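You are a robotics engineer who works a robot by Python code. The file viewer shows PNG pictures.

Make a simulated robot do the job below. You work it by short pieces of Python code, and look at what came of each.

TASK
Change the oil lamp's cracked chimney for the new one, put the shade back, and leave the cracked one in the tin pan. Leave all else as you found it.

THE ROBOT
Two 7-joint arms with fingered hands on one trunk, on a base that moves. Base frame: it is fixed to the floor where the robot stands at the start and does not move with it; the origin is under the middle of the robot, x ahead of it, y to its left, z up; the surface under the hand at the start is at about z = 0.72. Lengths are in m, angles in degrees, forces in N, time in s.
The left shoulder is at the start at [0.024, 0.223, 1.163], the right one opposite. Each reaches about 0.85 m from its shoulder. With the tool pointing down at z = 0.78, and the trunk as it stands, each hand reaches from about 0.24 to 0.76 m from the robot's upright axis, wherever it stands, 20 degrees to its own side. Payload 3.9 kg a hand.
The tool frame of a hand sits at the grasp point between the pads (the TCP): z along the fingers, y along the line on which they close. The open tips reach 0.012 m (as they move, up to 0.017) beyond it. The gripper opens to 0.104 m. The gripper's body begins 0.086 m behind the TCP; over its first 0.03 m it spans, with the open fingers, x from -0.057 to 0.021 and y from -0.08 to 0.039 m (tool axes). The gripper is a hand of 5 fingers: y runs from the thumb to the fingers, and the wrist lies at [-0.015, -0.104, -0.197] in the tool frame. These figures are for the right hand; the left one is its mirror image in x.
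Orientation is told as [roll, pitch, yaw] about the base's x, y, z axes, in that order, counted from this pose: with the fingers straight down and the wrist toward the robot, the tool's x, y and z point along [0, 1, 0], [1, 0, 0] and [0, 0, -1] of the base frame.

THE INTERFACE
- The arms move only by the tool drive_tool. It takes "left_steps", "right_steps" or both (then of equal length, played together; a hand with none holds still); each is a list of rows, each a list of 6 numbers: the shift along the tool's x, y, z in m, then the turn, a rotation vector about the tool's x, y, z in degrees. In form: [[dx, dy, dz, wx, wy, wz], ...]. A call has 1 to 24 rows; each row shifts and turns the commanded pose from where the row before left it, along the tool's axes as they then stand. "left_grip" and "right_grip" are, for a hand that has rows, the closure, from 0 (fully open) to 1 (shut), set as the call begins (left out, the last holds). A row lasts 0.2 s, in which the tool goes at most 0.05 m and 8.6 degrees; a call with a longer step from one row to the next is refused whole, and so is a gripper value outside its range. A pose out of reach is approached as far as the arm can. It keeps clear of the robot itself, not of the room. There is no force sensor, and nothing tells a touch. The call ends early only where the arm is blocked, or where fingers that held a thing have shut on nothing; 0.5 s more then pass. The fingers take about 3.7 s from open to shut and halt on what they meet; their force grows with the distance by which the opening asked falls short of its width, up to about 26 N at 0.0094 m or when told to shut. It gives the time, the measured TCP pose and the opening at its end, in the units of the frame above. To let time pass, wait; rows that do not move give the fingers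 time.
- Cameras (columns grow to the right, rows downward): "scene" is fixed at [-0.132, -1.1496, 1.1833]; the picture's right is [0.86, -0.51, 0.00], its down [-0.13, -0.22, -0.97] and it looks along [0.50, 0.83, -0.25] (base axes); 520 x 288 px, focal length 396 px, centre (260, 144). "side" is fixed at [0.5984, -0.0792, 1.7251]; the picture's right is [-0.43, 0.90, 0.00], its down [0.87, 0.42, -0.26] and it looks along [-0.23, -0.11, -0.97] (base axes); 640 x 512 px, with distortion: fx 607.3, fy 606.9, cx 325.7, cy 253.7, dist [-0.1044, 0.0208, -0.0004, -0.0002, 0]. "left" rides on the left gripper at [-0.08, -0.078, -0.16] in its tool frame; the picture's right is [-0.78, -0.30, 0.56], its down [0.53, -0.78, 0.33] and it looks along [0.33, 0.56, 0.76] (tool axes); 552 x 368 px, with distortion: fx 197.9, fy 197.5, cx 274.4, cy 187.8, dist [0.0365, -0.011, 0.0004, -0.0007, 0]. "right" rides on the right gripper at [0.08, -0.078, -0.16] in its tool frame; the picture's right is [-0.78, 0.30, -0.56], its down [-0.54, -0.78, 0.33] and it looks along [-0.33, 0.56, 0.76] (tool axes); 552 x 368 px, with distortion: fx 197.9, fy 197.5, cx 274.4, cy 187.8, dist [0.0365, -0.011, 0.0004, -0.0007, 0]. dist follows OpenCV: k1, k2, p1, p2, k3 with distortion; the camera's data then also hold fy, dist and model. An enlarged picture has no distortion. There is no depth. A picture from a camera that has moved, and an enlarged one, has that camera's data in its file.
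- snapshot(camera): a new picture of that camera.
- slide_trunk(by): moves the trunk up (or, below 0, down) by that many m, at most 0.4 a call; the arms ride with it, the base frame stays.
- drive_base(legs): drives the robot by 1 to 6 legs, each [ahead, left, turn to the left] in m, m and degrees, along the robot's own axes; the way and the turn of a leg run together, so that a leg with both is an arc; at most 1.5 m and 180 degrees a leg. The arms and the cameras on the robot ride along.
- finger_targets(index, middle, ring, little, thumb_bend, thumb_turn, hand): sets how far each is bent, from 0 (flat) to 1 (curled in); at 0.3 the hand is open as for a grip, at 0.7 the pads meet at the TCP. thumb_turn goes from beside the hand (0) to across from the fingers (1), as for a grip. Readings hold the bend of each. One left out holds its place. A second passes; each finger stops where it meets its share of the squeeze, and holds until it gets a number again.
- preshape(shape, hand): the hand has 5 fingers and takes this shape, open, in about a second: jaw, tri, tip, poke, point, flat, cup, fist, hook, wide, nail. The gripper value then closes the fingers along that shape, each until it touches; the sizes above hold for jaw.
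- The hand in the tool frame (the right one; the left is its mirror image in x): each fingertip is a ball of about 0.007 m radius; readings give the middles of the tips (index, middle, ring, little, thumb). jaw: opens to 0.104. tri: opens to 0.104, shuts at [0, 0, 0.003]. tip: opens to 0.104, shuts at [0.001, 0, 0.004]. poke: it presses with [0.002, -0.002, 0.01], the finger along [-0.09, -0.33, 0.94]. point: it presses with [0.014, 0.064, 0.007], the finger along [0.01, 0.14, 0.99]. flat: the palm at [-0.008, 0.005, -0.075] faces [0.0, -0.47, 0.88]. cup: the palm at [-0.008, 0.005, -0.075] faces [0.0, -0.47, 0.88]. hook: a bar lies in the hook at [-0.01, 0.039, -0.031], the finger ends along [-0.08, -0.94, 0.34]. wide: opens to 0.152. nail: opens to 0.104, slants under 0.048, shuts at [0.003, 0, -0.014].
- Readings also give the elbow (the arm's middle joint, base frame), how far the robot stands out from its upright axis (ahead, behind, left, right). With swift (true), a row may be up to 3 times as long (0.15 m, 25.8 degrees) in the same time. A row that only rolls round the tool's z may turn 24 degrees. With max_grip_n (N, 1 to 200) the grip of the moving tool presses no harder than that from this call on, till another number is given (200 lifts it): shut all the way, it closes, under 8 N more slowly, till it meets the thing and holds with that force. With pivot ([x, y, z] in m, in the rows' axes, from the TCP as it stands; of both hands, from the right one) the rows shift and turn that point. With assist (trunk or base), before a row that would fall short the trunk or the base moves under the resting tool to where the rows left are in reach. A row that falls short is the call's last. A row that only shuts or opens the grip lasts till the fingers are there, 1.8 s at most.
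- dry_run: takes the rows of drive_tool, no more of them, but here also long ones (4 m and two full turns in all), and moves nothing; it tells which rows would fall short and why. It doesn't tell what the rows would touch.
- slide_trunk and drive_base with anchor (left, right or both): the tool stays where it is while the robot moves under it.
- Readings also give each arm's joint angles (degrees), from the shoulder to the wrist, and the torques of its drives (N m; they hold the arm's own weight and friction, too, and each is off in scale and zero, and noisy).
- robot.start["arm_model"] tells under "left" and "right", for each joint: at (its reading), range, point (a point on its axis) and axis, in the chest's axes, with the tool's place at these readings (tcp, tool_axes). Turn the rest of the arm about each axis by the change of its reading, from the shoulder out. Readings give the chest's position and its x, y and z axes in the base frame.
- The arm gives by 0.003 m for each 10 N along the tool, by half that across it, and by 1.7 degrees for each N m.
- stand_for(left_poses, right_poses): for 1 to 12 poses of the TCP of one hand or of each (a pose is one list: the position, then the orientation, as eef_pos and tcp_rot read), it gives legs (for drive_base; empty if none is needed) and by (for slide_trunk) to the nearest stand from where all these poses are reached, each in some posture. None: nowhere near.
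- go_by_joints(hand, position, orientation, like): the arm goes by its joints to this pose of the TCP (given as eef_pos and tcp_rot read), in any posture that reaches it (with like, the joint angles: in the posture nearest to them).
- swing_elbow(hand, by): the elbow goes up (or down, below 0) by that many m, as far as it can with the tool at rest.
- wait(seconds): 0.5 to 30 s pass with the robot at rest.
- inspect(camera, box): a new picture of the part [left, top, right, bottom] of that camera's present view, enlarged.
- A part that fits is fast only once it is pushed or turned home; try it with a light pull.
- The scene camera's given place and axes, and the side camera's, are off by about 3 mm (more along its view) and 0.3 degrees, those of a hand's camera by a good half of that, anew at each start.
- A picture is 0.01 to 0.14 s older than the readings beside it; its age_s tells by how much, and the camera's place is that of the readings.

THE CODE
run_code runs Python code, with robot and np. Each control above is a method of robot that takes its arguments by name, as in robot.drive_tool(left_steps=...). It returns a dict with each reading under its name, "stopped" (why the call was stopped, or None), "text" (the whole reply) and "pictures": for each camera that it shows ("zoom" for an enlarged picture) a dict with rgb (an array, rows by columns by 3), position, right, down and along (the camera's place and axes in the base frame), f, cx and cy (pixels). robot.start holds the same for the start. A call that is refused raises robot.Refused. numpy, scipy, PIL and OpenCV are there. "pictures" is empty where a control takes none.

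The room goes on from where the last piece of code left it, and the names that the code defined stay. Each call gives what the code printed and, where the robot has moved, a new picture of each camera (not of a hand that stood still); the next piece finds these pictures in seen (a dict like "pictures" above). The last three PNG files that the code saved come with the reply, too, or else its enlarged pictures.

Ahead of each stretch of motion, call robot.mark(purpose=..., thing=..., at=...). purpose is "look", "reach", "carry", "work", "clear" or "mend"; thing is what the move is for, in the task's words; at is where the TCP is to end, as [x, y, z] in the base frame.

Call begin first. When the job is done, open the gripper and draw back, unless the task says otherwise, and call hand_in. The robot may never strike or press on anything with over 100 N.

Request:
begin()

```text
The code runs in /workdir/runs/start0.
clock: 0.0
left_eef_pos: [0.6061, 0.0646, 1.069]
left_tcp_rot: [0.1, 0.0, 0.0]
left_opening: 0.1036
left_shape: jaw
left_bend: [0.3, 0.3, 0.3, 0.3, 0.3, 0.97]
left_fingertips: [[-0.0066, 0.0582, 0.0033], [0.0113, 0.0598, 0.0038], [0.0283, 0.0601, 0.0003], [0.0428, 0.0567, -0.0198], [0.0001, -0.0594, 0.0021]]
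left_joint angles: [72.7, 4.6, -33.7, 79.8, 21.8, -105.2, 33.4]
left_joint torques: [23.89, -0.4, 2.71, 5.54, -0.27, 0.44, -0.03]
left_elbow: [0.3346, 0.2397, 1.069]
right_eef_pos: [0.448, -0.4379, 1.052]
right_tcp_rot: [0.1, 0.1, 0.1]
right_opening: 0.1037
right_shape: jaw
right_bend: [0.3, 0.3, 0.3, 0.3, 0.3, 0.97]
right_fingertips: [[0.0065, 0.058, 0.003], [-0.0112, 0.0592, 0.0045], [-0.0286, 0.0594, -0.0002], [-0.0426, 0.0568, -0.0189], [-0.0004, -0.059, 0.0019]]
right_joint angles: [-4.7, 103.8, 13.0, 108.4, 89.7, -56.5, 25.4]
right_joint torques: [7.81, 11.53, 4.71, -1.63, -0.27, 0.61, 0.01]
right_elbow: [0.0525, -0.5411, 1.2415]
trunk travel left (down, up): [-0.279, 0.112]
robot x, y, heading: [0.0007, -0.0018, -0.0]
stands out: [0.683, 0.379, 0.307, 0.613]
chest position: [-0.0143, -0.0032, 1.1643]
chest axes: [[0.9988, 0.0001, -0.0482], [0.0, 1.0, 0.002], [0.0482, -0.002, 0.9988]]
at 0 s; pictures: scene, right, left, side
```

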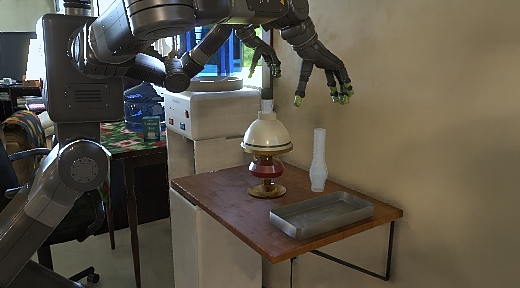

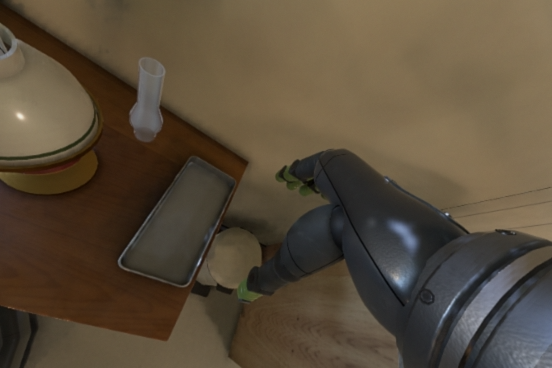

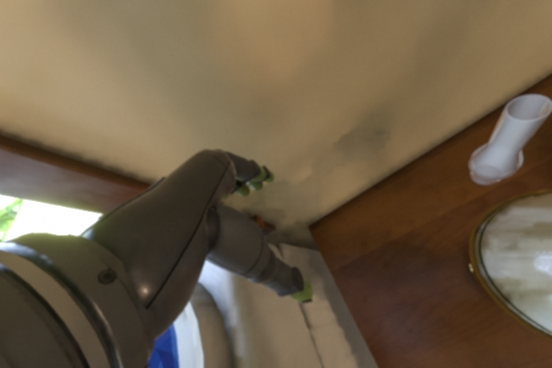

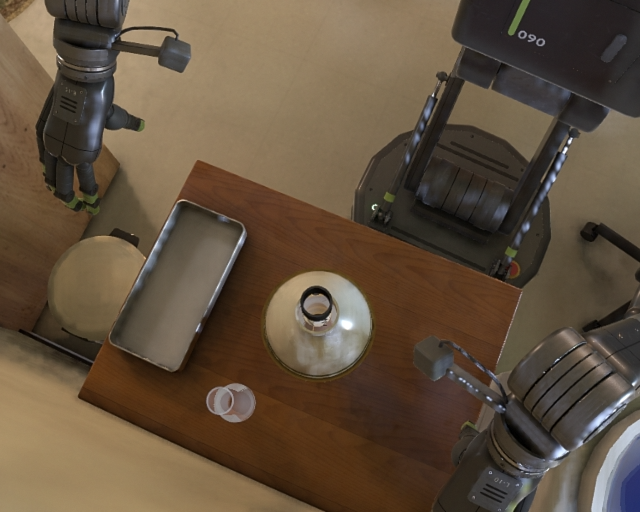

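```python
from PIL import Image
import cv2
def sv(p,name): Image.fromarray(p['rgb']).save(name)
z1=robot.inspect(camera='scene',box=[225,90,345,210])['pictures']['zoom']
z2=robot.inspect(camera='side',box=[240,250,400,410])['pictures']['zoom']
z3=robot.inspect(camera='side',box=[180,350,290,450])['pictures']['zoom']
for i,z in enumerate([z1,z2,z3]):
    sv(z,f'z{i}.png'); print({k:(v if k!='rgb' else v.shape) for k,v in z.items()})
print(robot.start.keys())
print(robot.start['arm_model'])
for k,p in robot.start['pictures'].items(): print(k,{a:(v if a!='rgb' else v.shape) for a,v in p.items()})
```

```text
{'position': array([-0.132 , -1.1496,  1.1833]), 'right': array([ 0.8584, -0.5129,  0.    ]), 'down': array([-0.1287, -0.2155, -0.968 ]), 'along': array([ 0.4965,  0.8309, -0.251 ]), 'f': 949.5, 'cx': 200.0, 'cy': 129.6, 'age_s': 0.025, 'rgb': (288, 520, 3)}
{'position': array([ 0.5984, -0.0792,  1.7251]), 'right': array([-0.434 ,  0.9009,  0.    ]), 'down': array([ 0.8706,  0.4193, -0.2574]), 'along': array([-0.2319, -0.1117, -0.9663]), 'f': 1924.6, 'cx': 338.1, 'cy': 11.6, 'age_s': 0.038, 'rgb': (512, 640, 3)}
{'position': array([ 0.5984, -0.0792,  1.7251]), 'right': array([-0.434 ,  0.9009,  0.    ]), 'down': array([ 0.8706,  0.4193, -0.2574]), 'along': array([-0.2319, -0.1117, -0.9663]), 'f': 3011.7, 'cx': 776.1, 'cy': -479.3, 'age_s': 0.038, 'rgb': (512, 640, 3)}
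dict_keys(['stopped', 'text', 'clock', 'left_eef_pos', 'left_tcp_rot', 'left_opening', 'left_shape', 'left_bend', 'left_fingertips', 'left_joint angles', 'left_joint torques', 'left_elbow', 'right_eef_pos', 'right_tcp_rot', 'right_opening', 'right_shape', 'right_bend', 'right_fingertips', 'right_joint angles', 'right_joint torques', 'right_elbow', 'trunk travel left (down, up)', 'robot x, y, heading', 'stands out', 'chest position', 'chest axes', 'pictures', 'arm_model'])
{'left': {'at': [72.75, 4.56, -33.74, 79.8, 21.85, -105.21, 33.44], 'range': [[-66.0, 170.0], [-23.0, 147.0], [-147.0, 147.0], [2.0, 144.0], [-164.0, 164.0], [-115.0, 115.0], [-172.0, 172.0]], 'point': [[0.0386, 0.1558, 0.0003], [0.0386, 0.2253, 0.0001], [0.1322, 0.2331, -0.0288], [0.3563, 0.2401, -0.0807], [0.4178, 0.1924, -0.0198], [0.5108, 0.0836, 0.1278], [0.5459, 0.0835, 0.0855]], 'axis': [[-0.0001, -1.0, 0.002], [0.2954, 0.0018, 0.9554], [-0.9524, -0.0789, 0.2946], [-0.1009, -0.83, -0.5485], [-0.452, 0.5294, -0.7179], [-0.4235, -0.8357, -0.3496], [-0.639, 0.002, 0.7692]], 'slides': [False, False, False, False, False, False, False], 'tcp': [0.6244, 0.068, -0.0642], 'tool_axes': [[-0.0005, 1.0, -0.003], [0.9989, 0.0007, 0.0474], [0.0474, -0.003, -0.9989]]}, 'right': {'at': [-4.66, 103.8, 13.02, 108.44, 89.71, -56.55, 25.41], 'range': [[-66.0, 170.0], [-23.0, 147.0], [-147.0, 147.0], [2.0, 144.0], [-164.0, 164.0], [-115.0, 115.0], [-172.0, 172.0]], 'point': [[0.0386, -0.1513, 0.0009], [0.0386, -0.2208, 0.001], [0.0404, -0.3162, 0.0246], [0.0646, -0.5377, 0.0823], [0.1614, -0.5211, 0.0933], [0.353, -0.4474, 0.105], [0.3881, -0.4475, 0.0627]], 'axis': [[-0.0001, -1.0, 0.002], [-0.9968, 0.0003, 0.08], [0.019, -0.9706, 0.2397], [-0.1488, 0.2344, 0.9607], [0.9319, 0.3582, 0.057], [0.33, -0.9025, 0.2766],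 [0.6393, -0.002, -0.769]], 'slides': [False, False, False, False, False, False, False], 'tcp': [0.4667, -0.4329, -0.0871], 'tool_axes': [[-0.0001, 1.0, -0.0026], [0.9989, 0.0002, 0.0478], [0.0478, -0.0026, -0.9989]]}}
scene {'position': array([-0.132 , -1.1496,  1.1833]), 'right': array([ 0.8584, -0.5129,  0.    ]), 'down': array([-0.1287, -0.2155, -0.968 ]), 'along': array([ 0.4965,  0.8309, -0.251 ]), 'f': 395.6, 'cx': 260.0, 'cy': 144.0, 'age_s': 0.025, 'rgb': (288, 520, 3)}
right {'position': array([ 0.3697, -0.3574,  1.213 ]), 'right': array([ 0.2974, -0.7763,  0.5558]), 'down': array([-0.7775, -0.5349, -0.3309]), 'along': array([ 0.5541, -0.3337, -0.7626]), 'f': 197.9, 'cx': 274.4, 'cy': 187.8, 'fy': 197.5, 'dist': array([ 0.0365, -0.011 ,  0.0004, -0.0007,  0.    ]), 'model': 'radial', 'age_s': 0.041, 'rgb': (368, 552, 3)}
left {'position': array([ 0.5298, -0.0158,  1.2298]), 'right': array([-0.2963, -0.7763, -0.5564]), 'down': array([-0.7779,  0.5341, -0.3309]), 'along': array([ 0.5541,  0.3348, -0.7622]), 'f': 197.9, 'cx': 274.4, 'cy': 187.8, 'fy': 197.5, 'dist': array([ 0.0365, -0.011 ,  0.0004, -0.0007,  0.    ]), 'model': 'radial', 'age_s': 0.033, 'rgb': (368, 552, 3)}
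side {'position': array([ 0.5984, -0.0792,  1.7251]), 'right': array([-0.434 ,  0.9009,  0.    ]), 'down': array([ 0.8706,  0.4193, -0.2574]), 'along': array([-0.2319, -0.1117, -0.9663]), 'f': 607.3, 'cx': 325.7, 'cy': 253.7, 'fy': 606.9, 'dist': array([-0.1044,  0.0208, -0.0004, -0.0002,  0.    ]), 'model': 'radial', 'age_s': 0.038, 'rgb': (512, 640, 3)}
at 0 s; pictures: z0.png, z1.png, z2.png
```

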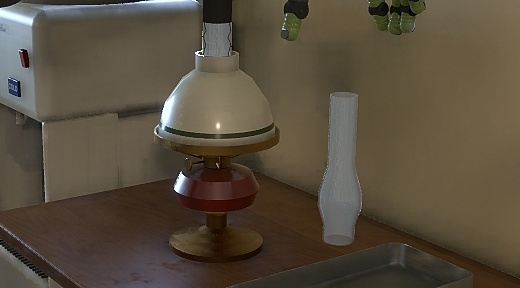

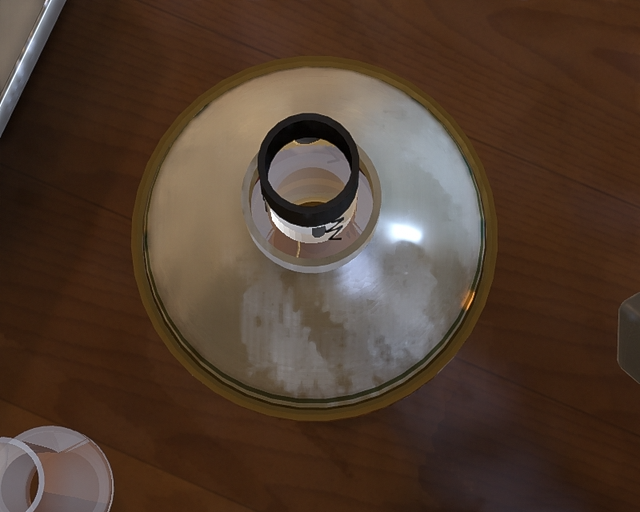

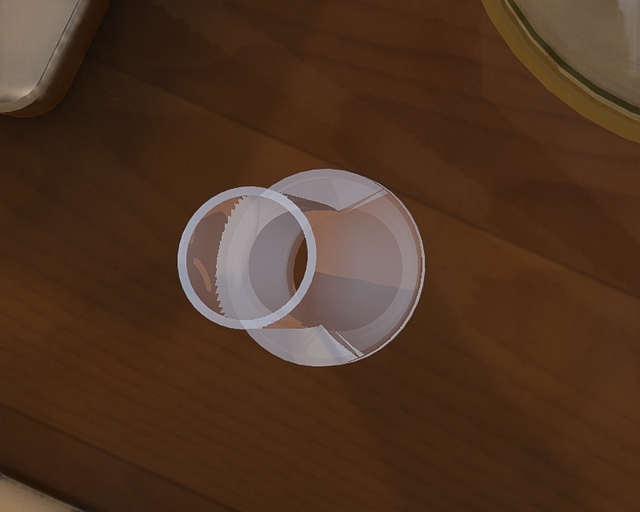

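```python
za=robot.inspect(camera='scene',box=[225,80,311,128])['pictures']['zoom']
zb=robot.inspect(camera='scene',box=[225,125,311,173])['pictures']['zoom']
zc=robot.inspect(camera='scene',box=[225,158,311,206])['pictures']['zoom']
def big(p,name,s=2):
    im=Image.fromarray(p['rgb']); im.resize((im.width*s,im.height*s),Image.LANCZOS).save(name)
for i,z in enumerate([za,zb,zc]):
    big(z,f'z{i}.png'); print({k:(v if k!='rgb' else v.shape) for k,v in z.items()})
```

```text
{'position': array([-0.132 , -1.1496,  1.1833]), 'right': array([ 0.8584, -0.5129,  0.    ]), 'down': array([-0.1287, -0.2155, -0.968 ]), 'along': array([ 0.4965,  0.8309, -0.251 ]), 'f': 2373.8, 'cx': 212.0, 'cy': 384.0, 'age_s': 0.025, 'rgb': (288, 520, 3)}
{'position': array([-0.132 , -1.1496,  1.1833]), 'right': array([ 0.8584, -0.5129,  0.    ]), 'down': array([-0.1287, -0.2155, -0.968 ]), 'along': array([ 0.4965,  0.8309, -0.251 ]), 'f': 2373.8, 'cx': 212.0, 'cy': 114.0, 'age_s': 0.025, 'rgb': (288, 520, 3)}
{'position': array([-0.132 , -1.1496,  1.1833]), 'right': array([ 0.8584, -0.5129,  0.    ]), 'down': array([-0.1287, -0.2155, -0.968 ]), 'along': array([ 0.4965,  0.8309, -0.251 ]), 'f': 2373.8, 'cx': 212.0, 'cy': -84.0, 'age_s': 0.025, 'rgb': (288, 520, 3)}
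at 0 s; pictures: z0.png, z1.png, z2.png
```

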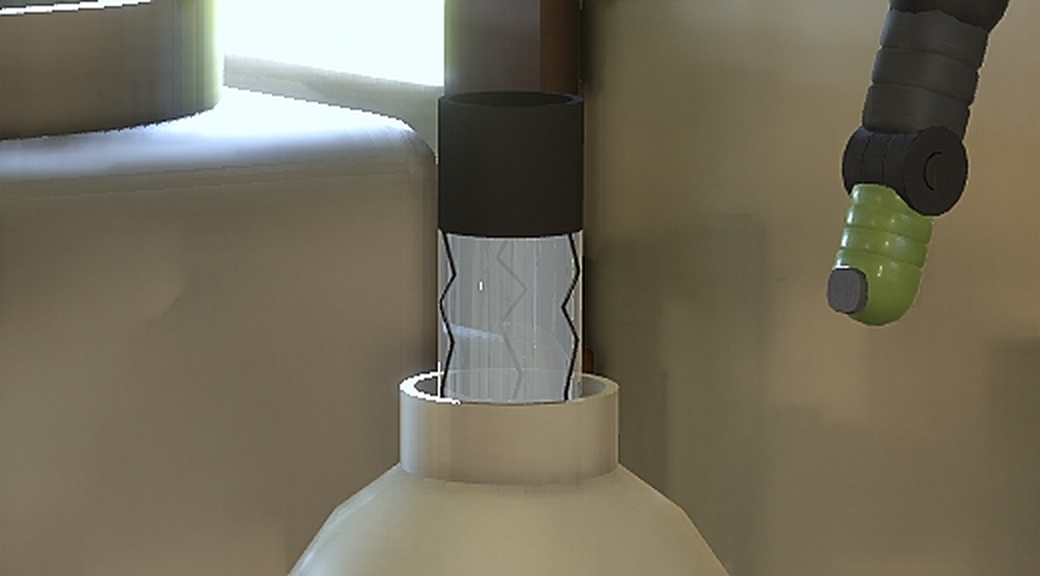

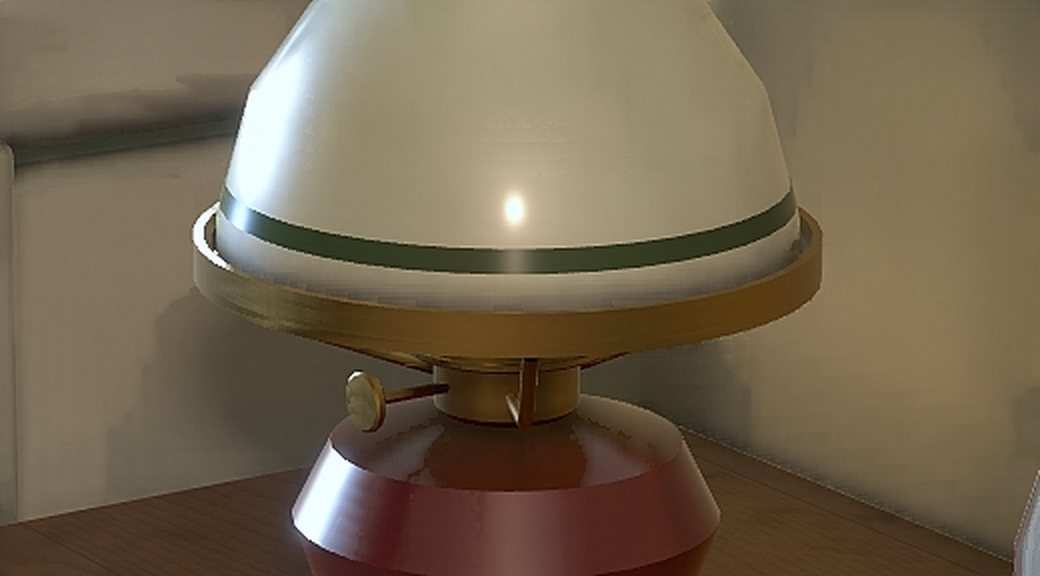

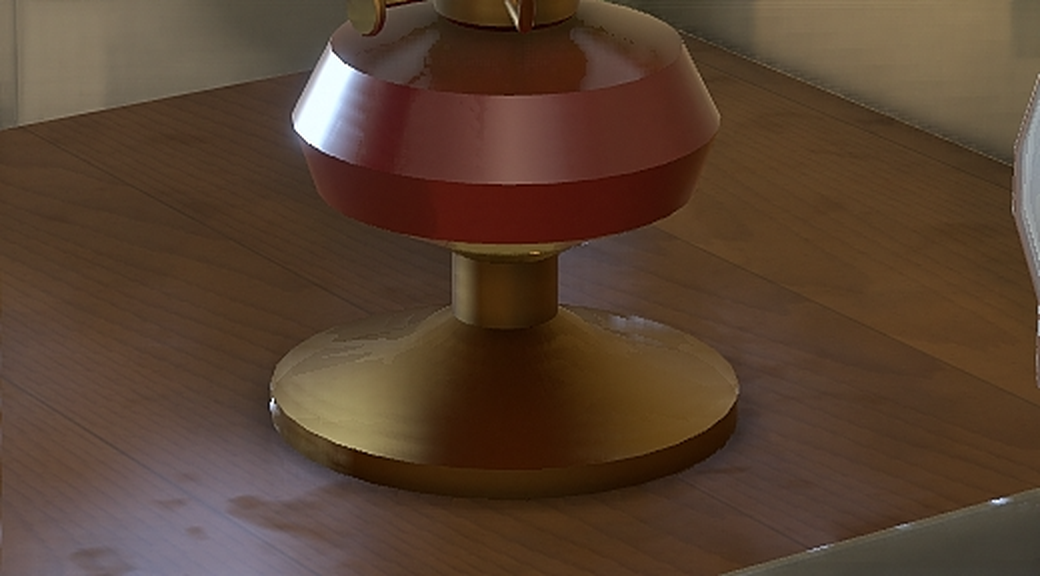

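```python
def ray(p,u,v):
    fy=p.get('fy',p['f'])
    if 'dist' in p and p['dist'] is not None:
        K=np.array([[p['f'],0,p['cx']],[0,fy,p['cy']],[0,0,1.]])
        x,y=cv2.undistortPointsIter(np.array([[[u,v]]],float),K,np.array(p['dist']),None,None,(3,100,1e-9))[0,0]
    else: x,y=(u-p['cx'])/p['f'],(v-p['cy'])/fy
    d=np.array(p['along'])+x*np.array(p['right'])+y*np.array(p['down'])
    return np.array(p['position']),d/np.linalg.norm(d)
def onz(p,u,v,z):
    o,d=ray(p,u,v); return o+d*(z-o[2])/d[2]
def tri(*rs):
    A=np.zeros((3,3));b=np.zeros(3)
    for o,d in rs:
        M=np.eye(3)-np.outer(d,d);A+=M;b+=M@o
    x=np.linalg.solve(A,b)
    return x,[round(float(np.linalg.norm(np.cross(x-o,d))),4) for o,d in rs]
def proj(p,X):
    X=np.atleast_2d(X)-p['position']
    x=X@p['right']/(X@p['along']); y=X@p['down']/(X@p['along'])
    if 'dist' in p:
        k1,k2,p1,p2,k3=p['dist'];r2=x*x+y*y;s=1+k1*r2+k2*r2**2+k3*r2**3
        x,y=x*s+2*p1*x*y+p2*(r2+2*x*x),y*s+p1*(r2+2*y*y)+2*p2*x*y
    return np.c_[p['f']*x+p['cx'],p.get('fy',p['f'])*y+p['cy']]
np.set_printoptions(precision=4,suppress=True)
S=robot.start['pictures']
top,e=tri(ray(za,511/2,99/2),ray(z2,309,163)); print('old top',top,e)
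nk,e=tri(ray(za,509.5/2,387/2),ray(z2,312,203)); print('neck top',nk,e)
rg,e=tri(ray(zb,508/2,233/2),ray(z2,314.5,238)); print('ring top',rg,e)
def dia(p,X,w): return w*((X-p['position'])@p['along'])/p['f']
print(dia(za,top,145/2),dia(z2,top,101),dia(za,nk,219/2),dia(z2,nk,140),dia(zb,rg,629/2),dia(z2,rg,365))
print('foot',onz(zc,505/2,412/2,0.72))
zd=robot.inspect(camera='scene',box=[260,122,380,198])['pictures']['zoom'];big(zd,'z0.png')
ze=robot.inspect(camera='scene',box=[260,180,410,265])['pictures']['zoom'];big(ze,'z1.png')
zf=robot.inspect(camera='side',box=[70,150,330,420])['pictures']['zoom'];big(zf,'z2.png')
```

```text
old top [ 0.4923 -0.1435  1.0482] [0.0018, 0.0018]
neck top [ 0.494  -0.142   0.9753] [0.0011, 0.0011]
ring top [ 0.4935 -0.1425  0.8747] [0.0013, 0.0013]
0.0360345638346504 0.035991922403020724 0.055365658513842 0.054972607787529916 0.162271599880766 0.16179982436381166
foot [ 0.4896 -0.1511  0.72  ]
at 0 s; pictures: z0.png, z1.png, z2.png
```

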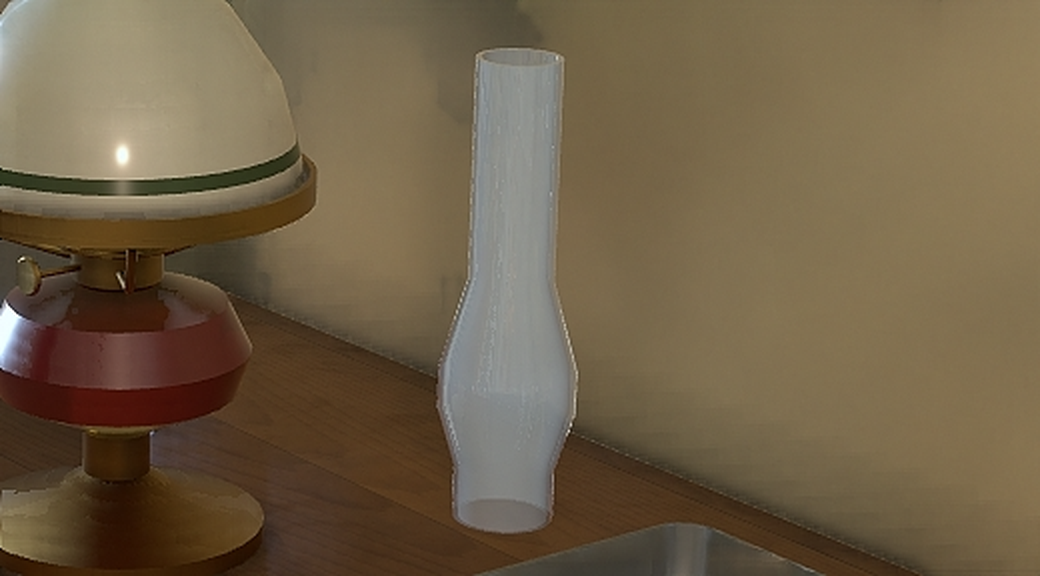

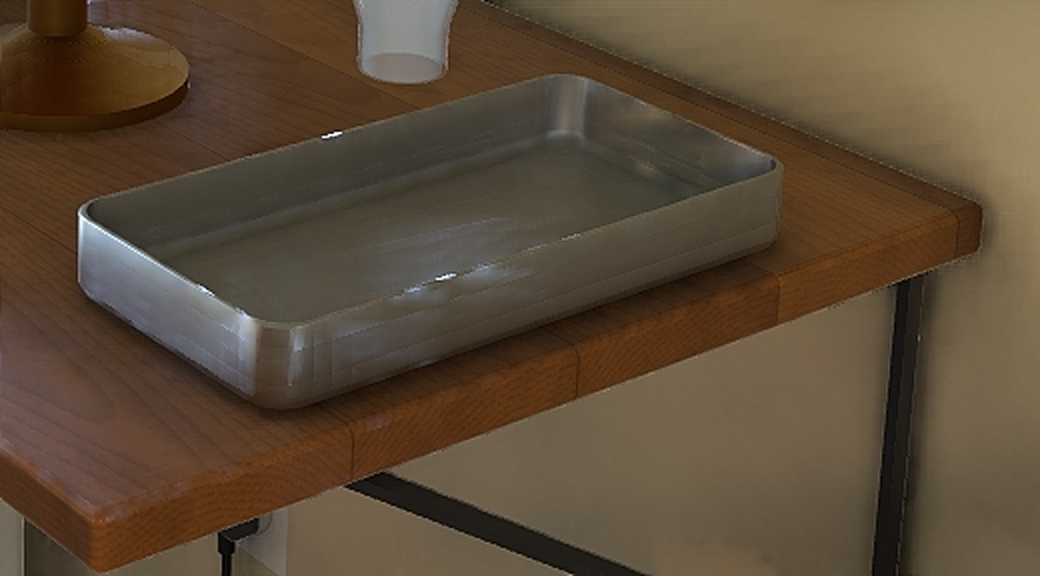

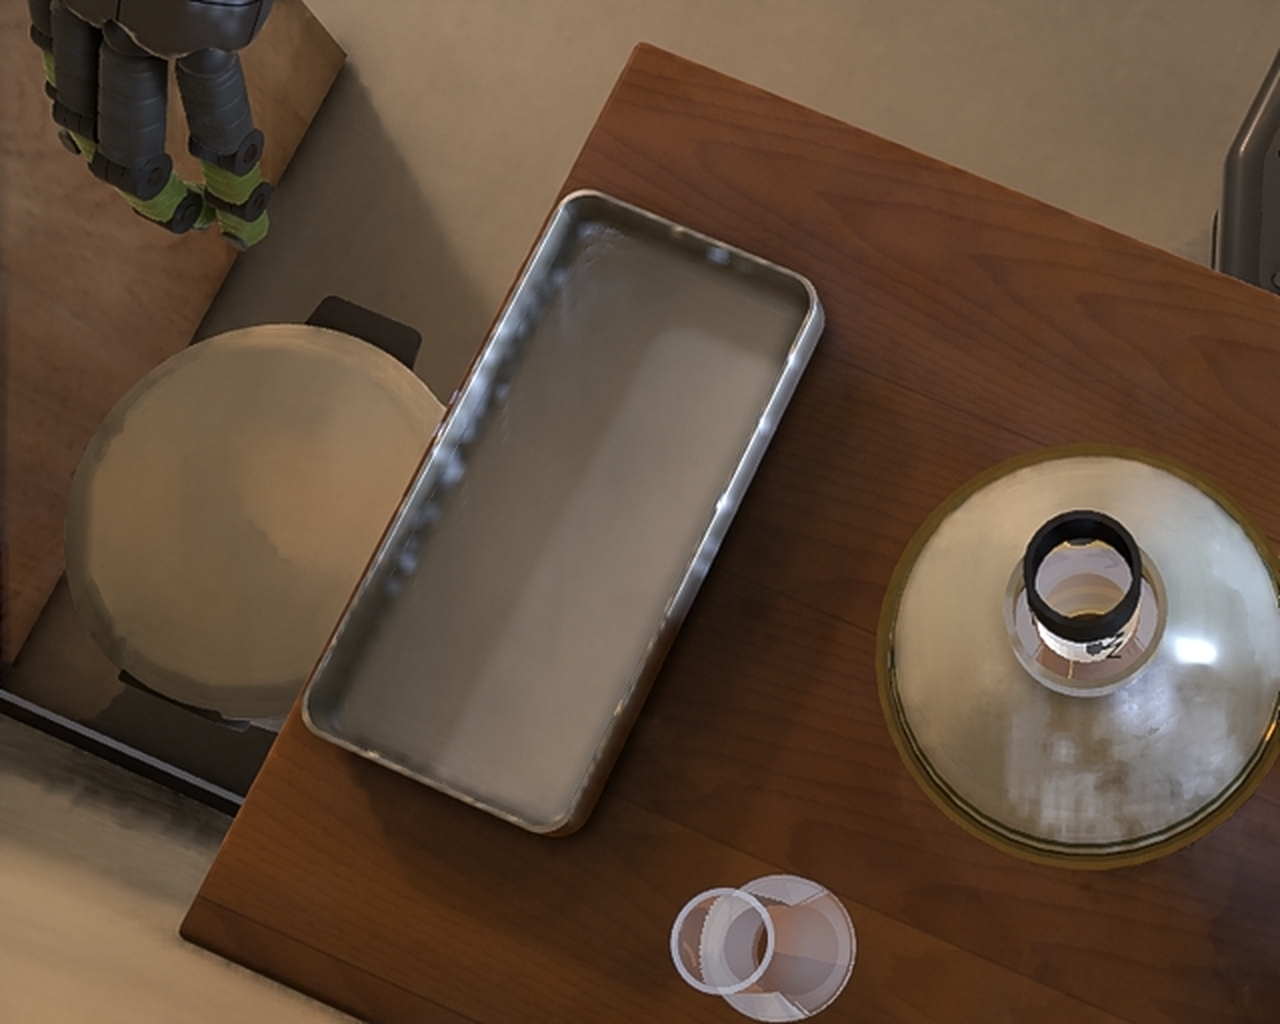

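```python
nt,e=tri(ray(zd,520/2,57/2),ray(z3,247.5,258)); print('new top',nt,e, dia(zd,nt,89/2), dia(z3,nt,139))
def onaxis(p,u,v,xy):
    o,d=ray(p,u,v); t=((np.array(xy)-o[:2])@d[:2])/(d[:2]@d[:2]); return o+t*d
for n,(u,v,w) in dict(bot=(502.5,515,100),neck=(504,468,100),bulge=(508,392,140),sh=(513,275,87)).items():
    X=onaxis(zd,u/2,v/2,nt[:2]); print(n,X,dia(zd,X,w/2))
for n,(p,u,v,w) in dict(foot=(zc,505,418,468),necklow=(za,509.5,465,219),sh1=(za,509,508,347),sh2=(zb,508,90,518),ringlow=(zb,508,275,628),collar=(zb,507,405,147)).items():
    X=onaxis(p,u/2,v/2,[.4935,-.1425]); print(n,X,dia(p,X,w/2))
print('table corner near',tri(ray(ze,97/2,517/2),ray(zf,640/2,43/2)))
print('table corner far',tri(ray(ze,981/2,205/2),ray(zf,180/2,935/2)))
print('table left',onz(S['side'],521,290,.72),onz(S['side'],495,380,.72), onz(S['left'],309,226,.72), onz(S['left'],376,367,.72))
for u,v in [(572,185),(825,282),(562,842),(295,722)]: print(onz(zf,u/2,v/2,.755))
print('pan rim',tri(ray(ze,275/2,323/2),ray(zf,572/2,194/2)))
zr=robot.inspect(camera='right',box=[0,10,200,200])['pictures']['zoom'];big(zr,'z0.png')
zl=robot.inspect(camera='left',box=[420,80,552,200])['pictures']['zoom'];big(zl,'z1.png')
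zs=robot.inspect(camera='side',box=[280,240,600,512])['pictures']['zoom'];big(zs,'z2.png')
```

```text
new top [ 0.6446 -0.2113  0.9176] [0.0015, 0.0015] 0.03656425367224025 0.03620073925774257
bot [ 0.6459 -0.2123  0.7174] 0.042750864302240794
neck [ 0.6458 -0.2122  0.7387] 0.04257322000700902
bulge [ 0.6461 -0.2125  0.7728] 0.05919968360473333
sh [ 0.6462 -0.2126  0.8244] 0.03641179153763244
foot [ 0.4946 -0.1432  0.7146] 0.12469686304413566
necklow [ 0.4946 -0.1432  0.9554] 0.05556422343451427
sh1 [ 0.4946 -0.1432  0.9442] 0.08824411943032612
sh2 [ 0.4945 -0.1431  0.9124] 0.13260194175072604
ringlow [ 0.4947 -0.1432  0.8634] 0.16238878708202378
collar [ 0.4946 -0.1432  0.8283] 0.03828400684268158
table corner near (array([ 0.2998, -0.4805,  0.7167]), [0.0008, 0.0008])
table corner far (array([ 0.7562, -0.4591,  0.7153]), [0.001, 0.001])
table left [0.2705 0.1324 0.72  ] [0.4301 0.1485 0.72  ] [0.7244 0.1512 0.72  ] [0.422 0.144 0.72 ]
[ 0.3857 -0.459   0.755 ]
[ 0.3767 -0.3328  0.755 ]
[ 0.6461 -0.3177  0.755 ]
[ 0.6517 -0.4462  0.755 ]
pan rim (array([ 0.3894, -0.4572,  0.754 ]), [0.0001, 0.0001])
at 0 s; pictures: z0.png, z1.png, z2.png
```

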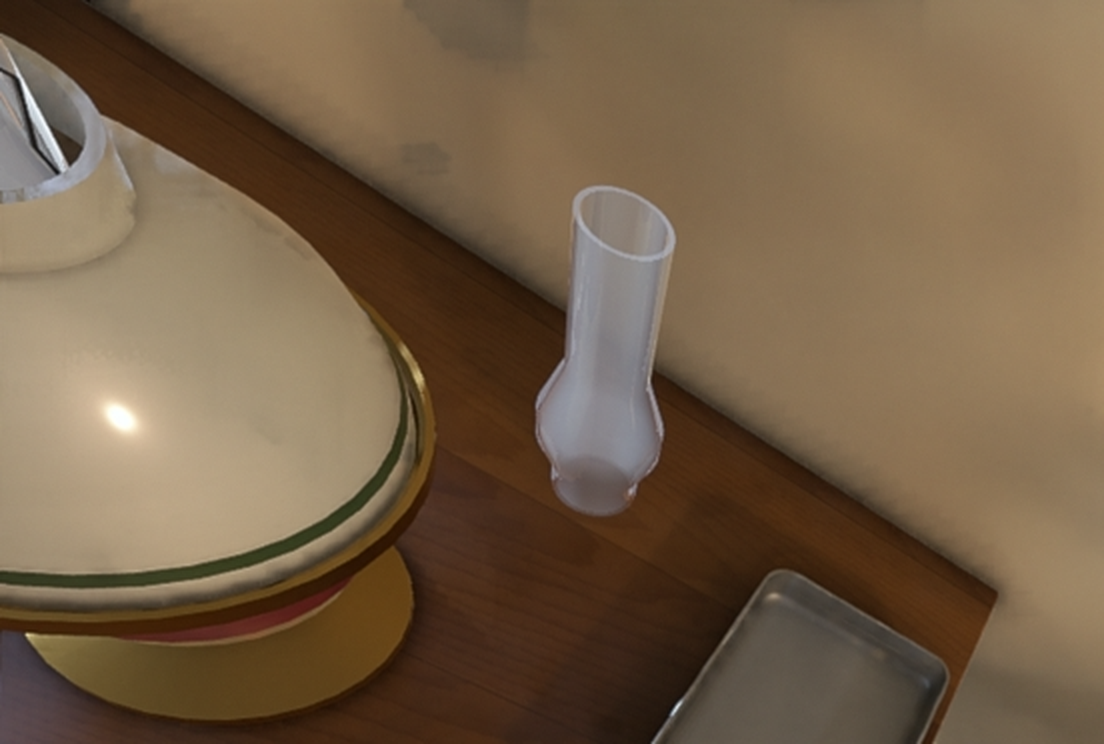

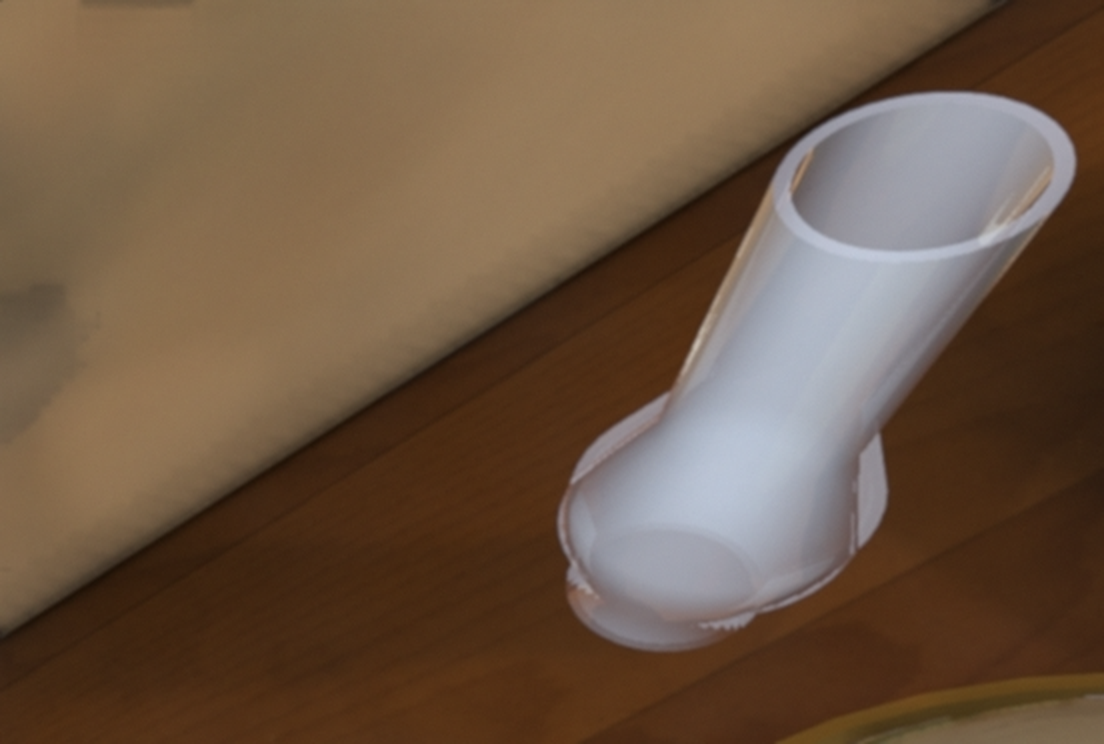

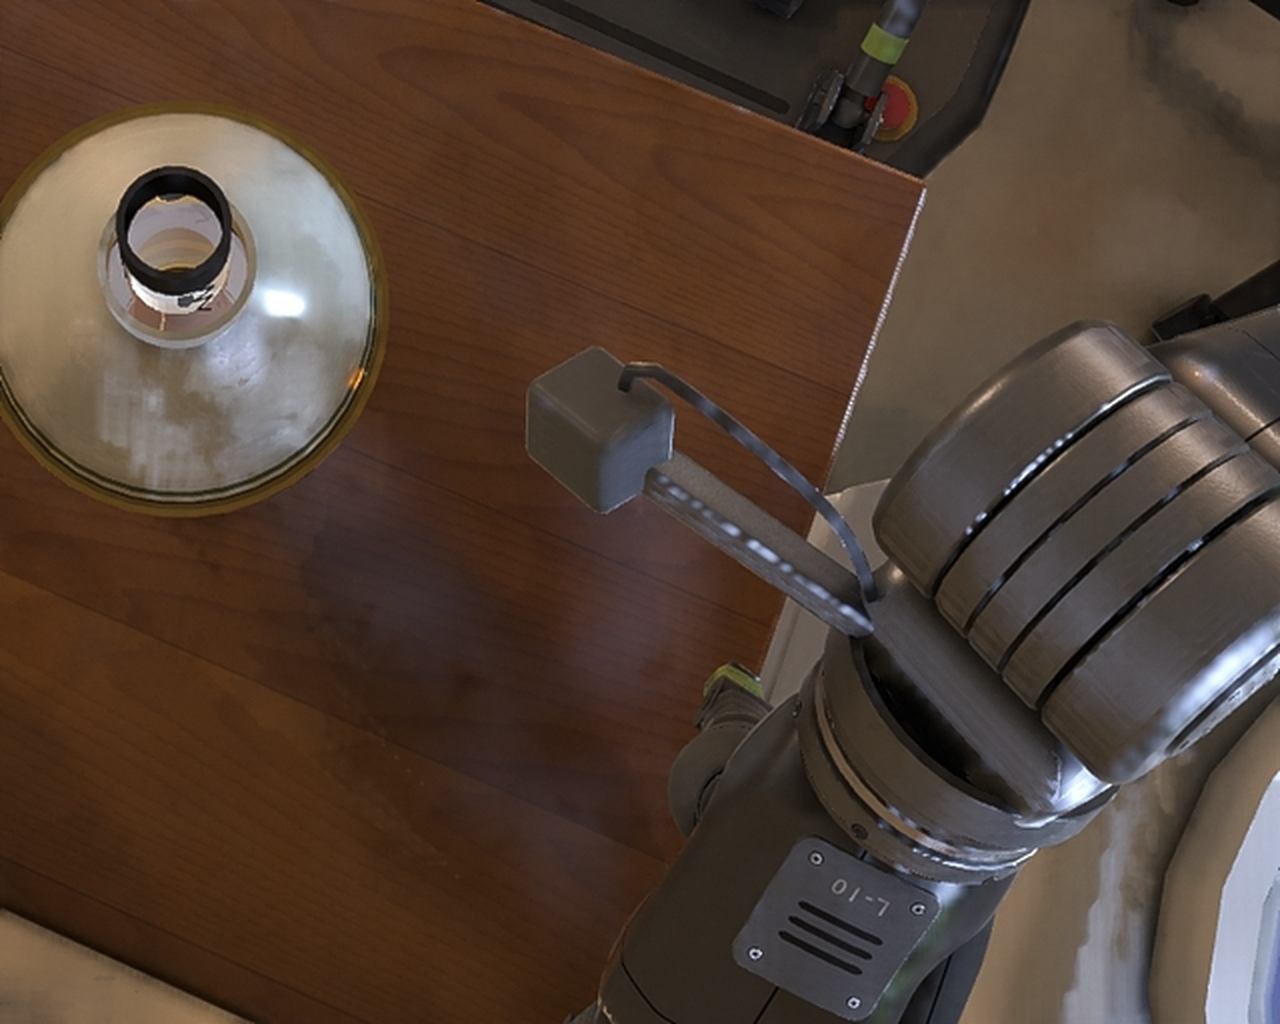

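```python
from scipy.optimize import least_squares
from scipy.spatial.transform import Rotation as Rot
print(tri(ray(zr,623.5/2,223/2),ray(zl,924/2,178/2)))
print(tri(ray(zr,594/2,485/2),ray(zl,661/2,587/2)))
zh1=robot.inspect(camera='scene',box=[275,45,385,112])['pictures']['zoom']
zh2=robot.inspect(camera='scene',box=[210,25,310,85])['pictures']['zoom']
zh3=robot.inspect(camera='side',box=[20,100,170,220])['pictures']['zoom']
R0=np.array([[0,1,0],[1,0,0],[0,0,-1.]]).T
def Rof(rpy): return Rot.from_euler('xyz',rpy,degrees=True).as_matrix()@R0
def rpyof(R): return Rot.from_matrix(R@R0.T).as_euler('xyz',degrees=True)
def tips(r,h): return np.array(r[h+'_eef_pos'])+np.array(r[h+'_fingertips'])@Rof(r[h+'_tcp_rot']).T
def draw(p,name,pts=[],curves=[],s=2,rad=0.007):
    im=cv2.resize(p['rgb'],None,fx=s,fy=s,interpolation=cv2.INTER_CUBIC).copy()
    for X in pts:
        u=proj(p,X)[0]*s; rr=rad*p['f']/((X-p['position'])@p['along'])*s
        if np.abs(u).max()<1e4 and rr>0: cv2.circle(im,(int(round(u[0])),int(round(u[1]))),int(round(rr)),(255,0,0),1,cv2.LINE_AA)
    for C in curves:
        for u in proj(p,C)*s:
            if np.abs(u).max()<1e4: cv2.circle(im,(int(round(u[0])),int(round(u[1]))),1,(0,255,255),-1)
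    Image.fromarray(im).save(name)
T=list(tips(robot.start,'left'))+list(tips(robot.start,'right'))
for i,z in enumerate([zh1,zh2,zh3]): draw(z,f'z{i}.png',T)
```

```text
(array([ 0.6413, -0.2104,  0.9232]), [0.0012, 0.0012])
(array([ 0.6424, -0.2109,  0.7224]), [0.0013, 0.0013])
at 0 s; pictures: z0.png, z1.png, z2.png
```

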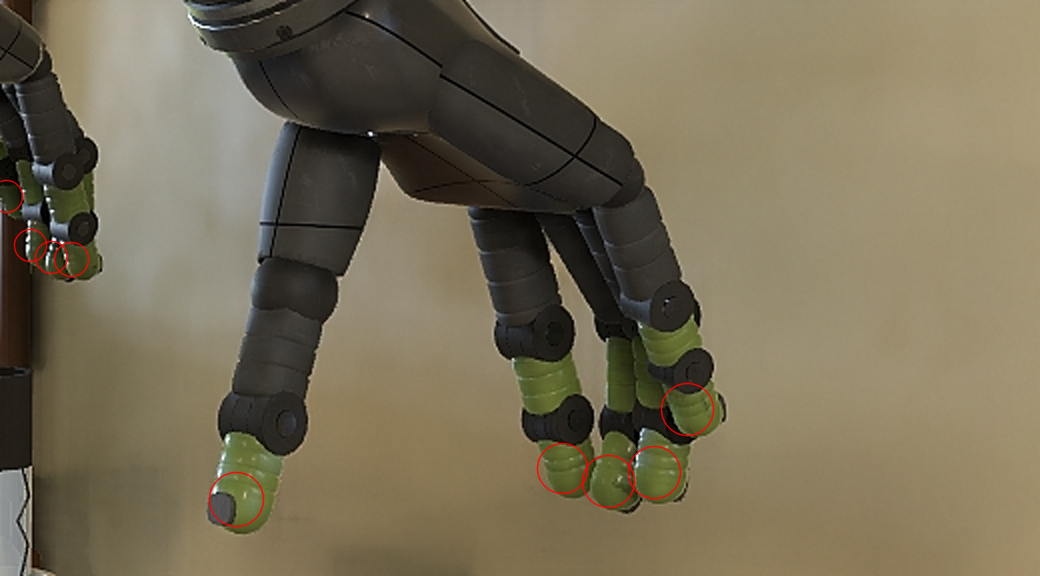

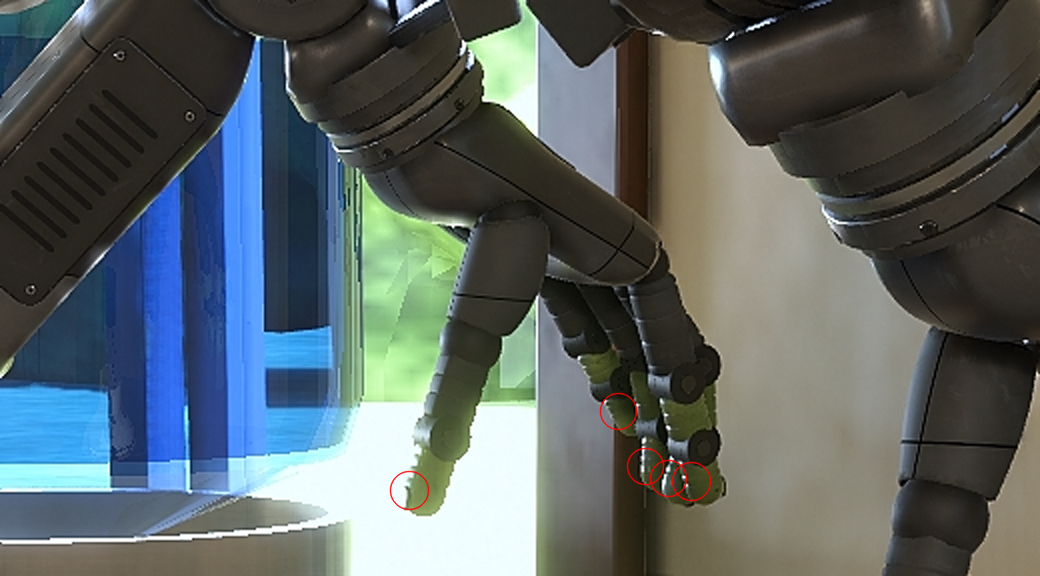

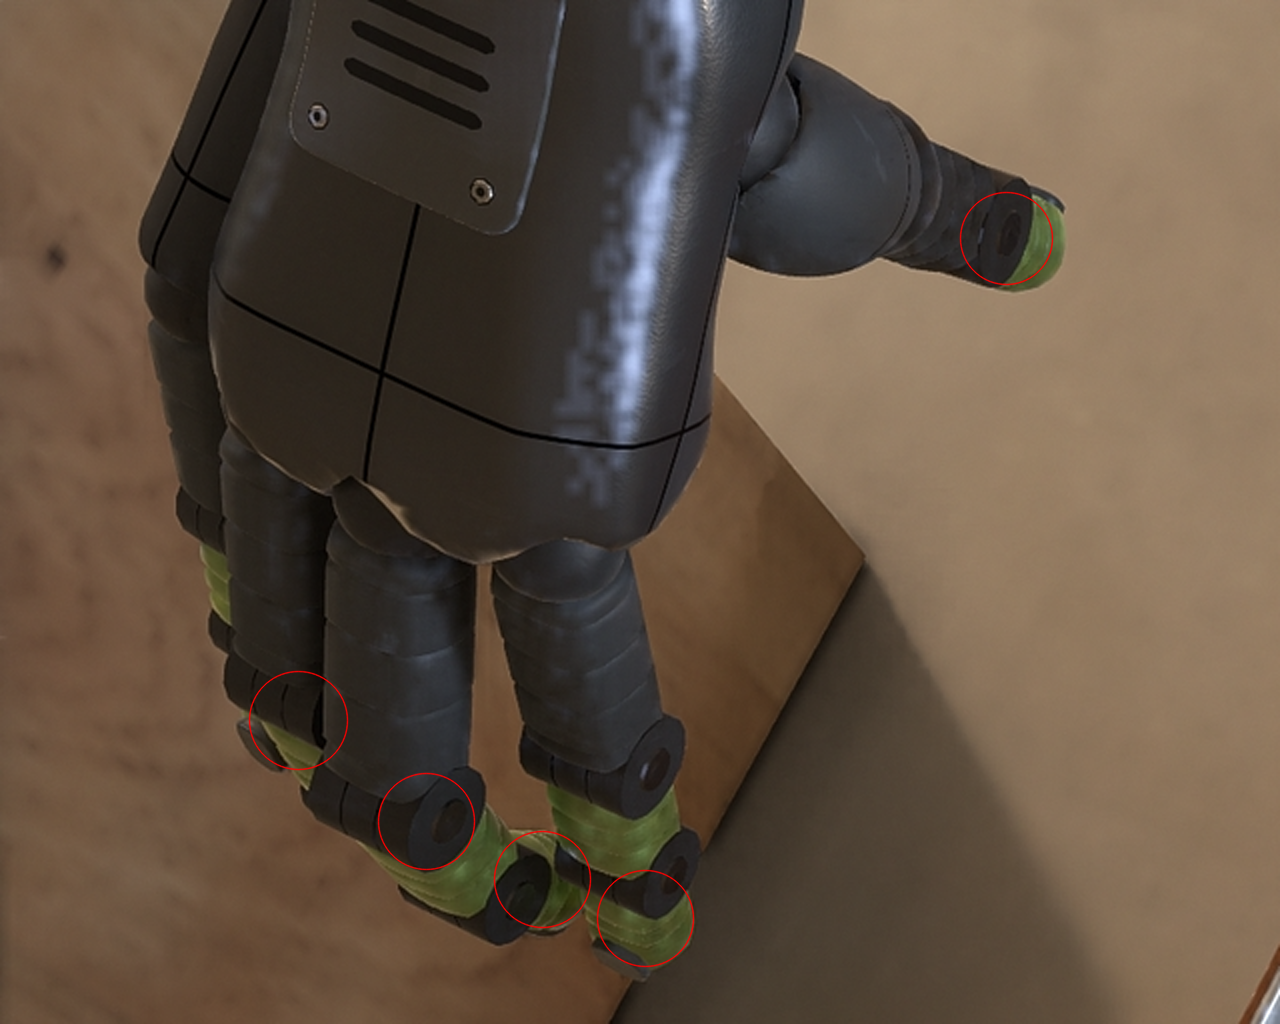

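```python
cams=['scene','side','left','right']
def corrp(p,c6):
    q=dict(p); Rm=Rot.from_rotvec(c6[3:]).as_matrix()
    B=np.c_[p['right'],p['down'],p['along']]
    q['position']=np.array(p['position'])+B@c6[:3]
    B2=B@Rm; q['right'],q['down'],q['along']=B2.T
    return q
def P(x):
    lx,ly,zt,zn,zr_,nx,ny,zT,H,c1x,c1y,c2x,c2y=x[24:]
    return dict(top=[lx,ly,zt],neck=[lx,ly,zn],ring=[lx,ly,zr_],nt=[nx,ny,zT+H],nb=[nx,ny,zT],c1=[c1x,c1y,zT],c2=[c2x,c2y,zT],rt=tips(robot.start,'right')[4],lt=tips(robot.start,'left')[4])
obs=[('top',0,za,255.5,49.5,.6),('top',1,z2,309,163,.6),('neck',0,za,254.7,193.5,.6),('neck',1,z2,312,203,.6),('ring',0,zb,254,116.5,1.2),('ring',1,z2,314.5,238,.8),
('nt',0,zd,260,28.5,.5),('nt',1,z3,247.5,258,.5),('nt',3,zr,311.7,111.5,.6),('nt',2,zl,462,89,.8),('nb',0,zd,251.2,257.5,.6),('nb',3,zr,297,242.5,.8),('nb',2,zl,330.5,293.5,.8),
('c1',0,ze,48.5,258.5,2),('c1',1,zf,320,21.5,2),('c2',0,ze,490.5,102.5,2),('c2',1,zf,90,467.5,2),('c2',3,zr,498.5,297,2),
('rt',0,zh1,121.5,253,.8),('rt',1,zh3,509,121.5,.8),('lt',0,zh2,212.5,248.5,.8)]
def res(x):
    pts=P(x);r=[]
    for n,c,p,u,v,s in obs:
        q=corrp(p,x[6*c:6*c+6]);X=np.array(pts[n]);d=(X-q['position'])@q['along']
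        r+=list((proj(q,X)[0]-[u,v])*d/p['f']*1000/s)
    for c in range(4):
        k=1 if c<2 else .55
        r+=list(x[6*c:6*c+3]/(np.array([.002,.002,.004])*k))+list(x[6*c+3:6*c+6]/np.radians(.2*k))
    return np.array(r)
x0=np.r_[np.zeros(24),.4935,-.1425,1.048,.975,.875,.645,-.211,.72,.2,.3,-.48,.756,-.459]
so=least_squares(res,x0,x_scale=1e-3);print(so.x[:24].reshape(4,6),so.x[24:],so.cost)
print(np.sqrt(np.diag(np.linalg.inv(so.jac.T@so.jac)))[24:])
CC={c:so.x[6*i:6*i+6] for i,c in enumerate(cams)}
def insp(c,box): return corrp(robot.inspect(camera=c,box=[int(b) for b in box])['pictures']['zoom'],CC[c])
def rows_between(poses):
    out=[]
    for (p0,Ra),(p1,Rb) in zip(poses[:-1],poses[1:]):
        out.append([float(a) for a in np.r_[Ra.T@(np.array(p1)-p0),Rot.from_matrix(Ra.T@Rb).as_rotvec(degrees=True)]])
    return out
def pose(r,h): return np.array(r[h+'_eef_pos']),Rof(r[h+'_tcp_rot'])
L=so.x[24:26]
for yaw in [0,-20,-35,15]:
    Rg=Rof([-40,0,yaw]); g=np.r_[L,.971]
    d=robot.dry_run(left_steps=rows_between([pose(robot.start,'left'),(g-0.07*Rg[:,2],Rg),(g,Rg),(g+[0,0,.21],Rg),(g+[0,.2,.21],Rg)]))
    print(yaw,d['text'])
```

```text
[[ 0.0011 -0.0004 -0.0014  0.0015 -0.0038 -0.0018]
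 [ 0.0001  0.0005 -0.0013  0.0028 -0.0005 -0.0026]
 [-0.0001  0.001   0.0014 -0.0013  0.0003  0.0009]
 [ 0.0004  0.      0.0013 -0.0001 -0.      0.0003]] [ 0.491  -0.1424  1.0506  0.9777  0.8772  0.6425 -0.2104  0.7201  0.2006
  0.2982 -0.4814  0.7532 -0.4582] 10.262767390912026
[0.0007 0.001  0.0008 0.0009 0.0015 0.001  0.0009 0.0014 0.0009 0.0018
 0.002  0.0018 0.0016]
0 every row is in reach
left fingertips at the last pose, as now bent (base frame): [[0.549, 0.052, 1.184], [0.55, 0.064, 1.172], [0.551, 0.08, 1.164], [0.548, 0.103, 1.169], [0.432, 0.057, 1.181]]
-20 every row is in reach
left fingertips at the last pose, as now bent (base frame): [[0.543, 0.032, 1.184], [0.548, 0.043, 1.172], [0.554, 0.058, 1.164], [0.56, 0.081, 1.169], [0.435, 0.077, 1.181]]
-35 every row is in reach
left fingertips at the last pose, as now bent (base frame): [[0.535, 0.019, 1.184], [0.542, 0.029, 1.172], [0.552, 0.041, 1.164], [0.563, 0.062, 1.169], [0.442, 0.091, 1.181]]
15 every row is in reach
left fingertips at the last pose, as now bent (base frame): [[0.548, 0.067, 1.184], [0.546, 0.079, 1.172], [0.543, 0.094, 1.164], [0.534, 0.117, 1.169], [0.434, 0.042, 1.181]]
at 0 s; pictures: scene, side
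```

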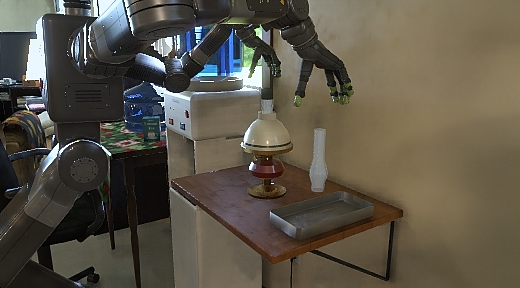

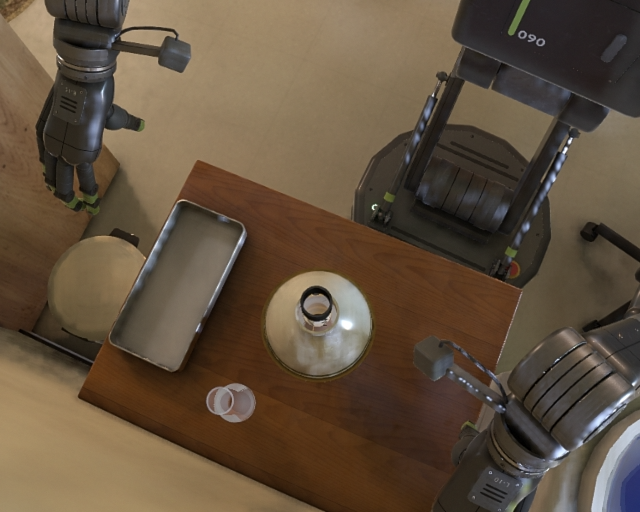

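```python
w1=insp('scene',[110,0,330,150]);big(w1,'z0.png')
w2=insp('side',[420,300,640,512]);big(w2,'z1.png')
big(S['left'],'z2.png')
```

```text
at 0 s; pictures: z0.png, z1.png, z2.png
```

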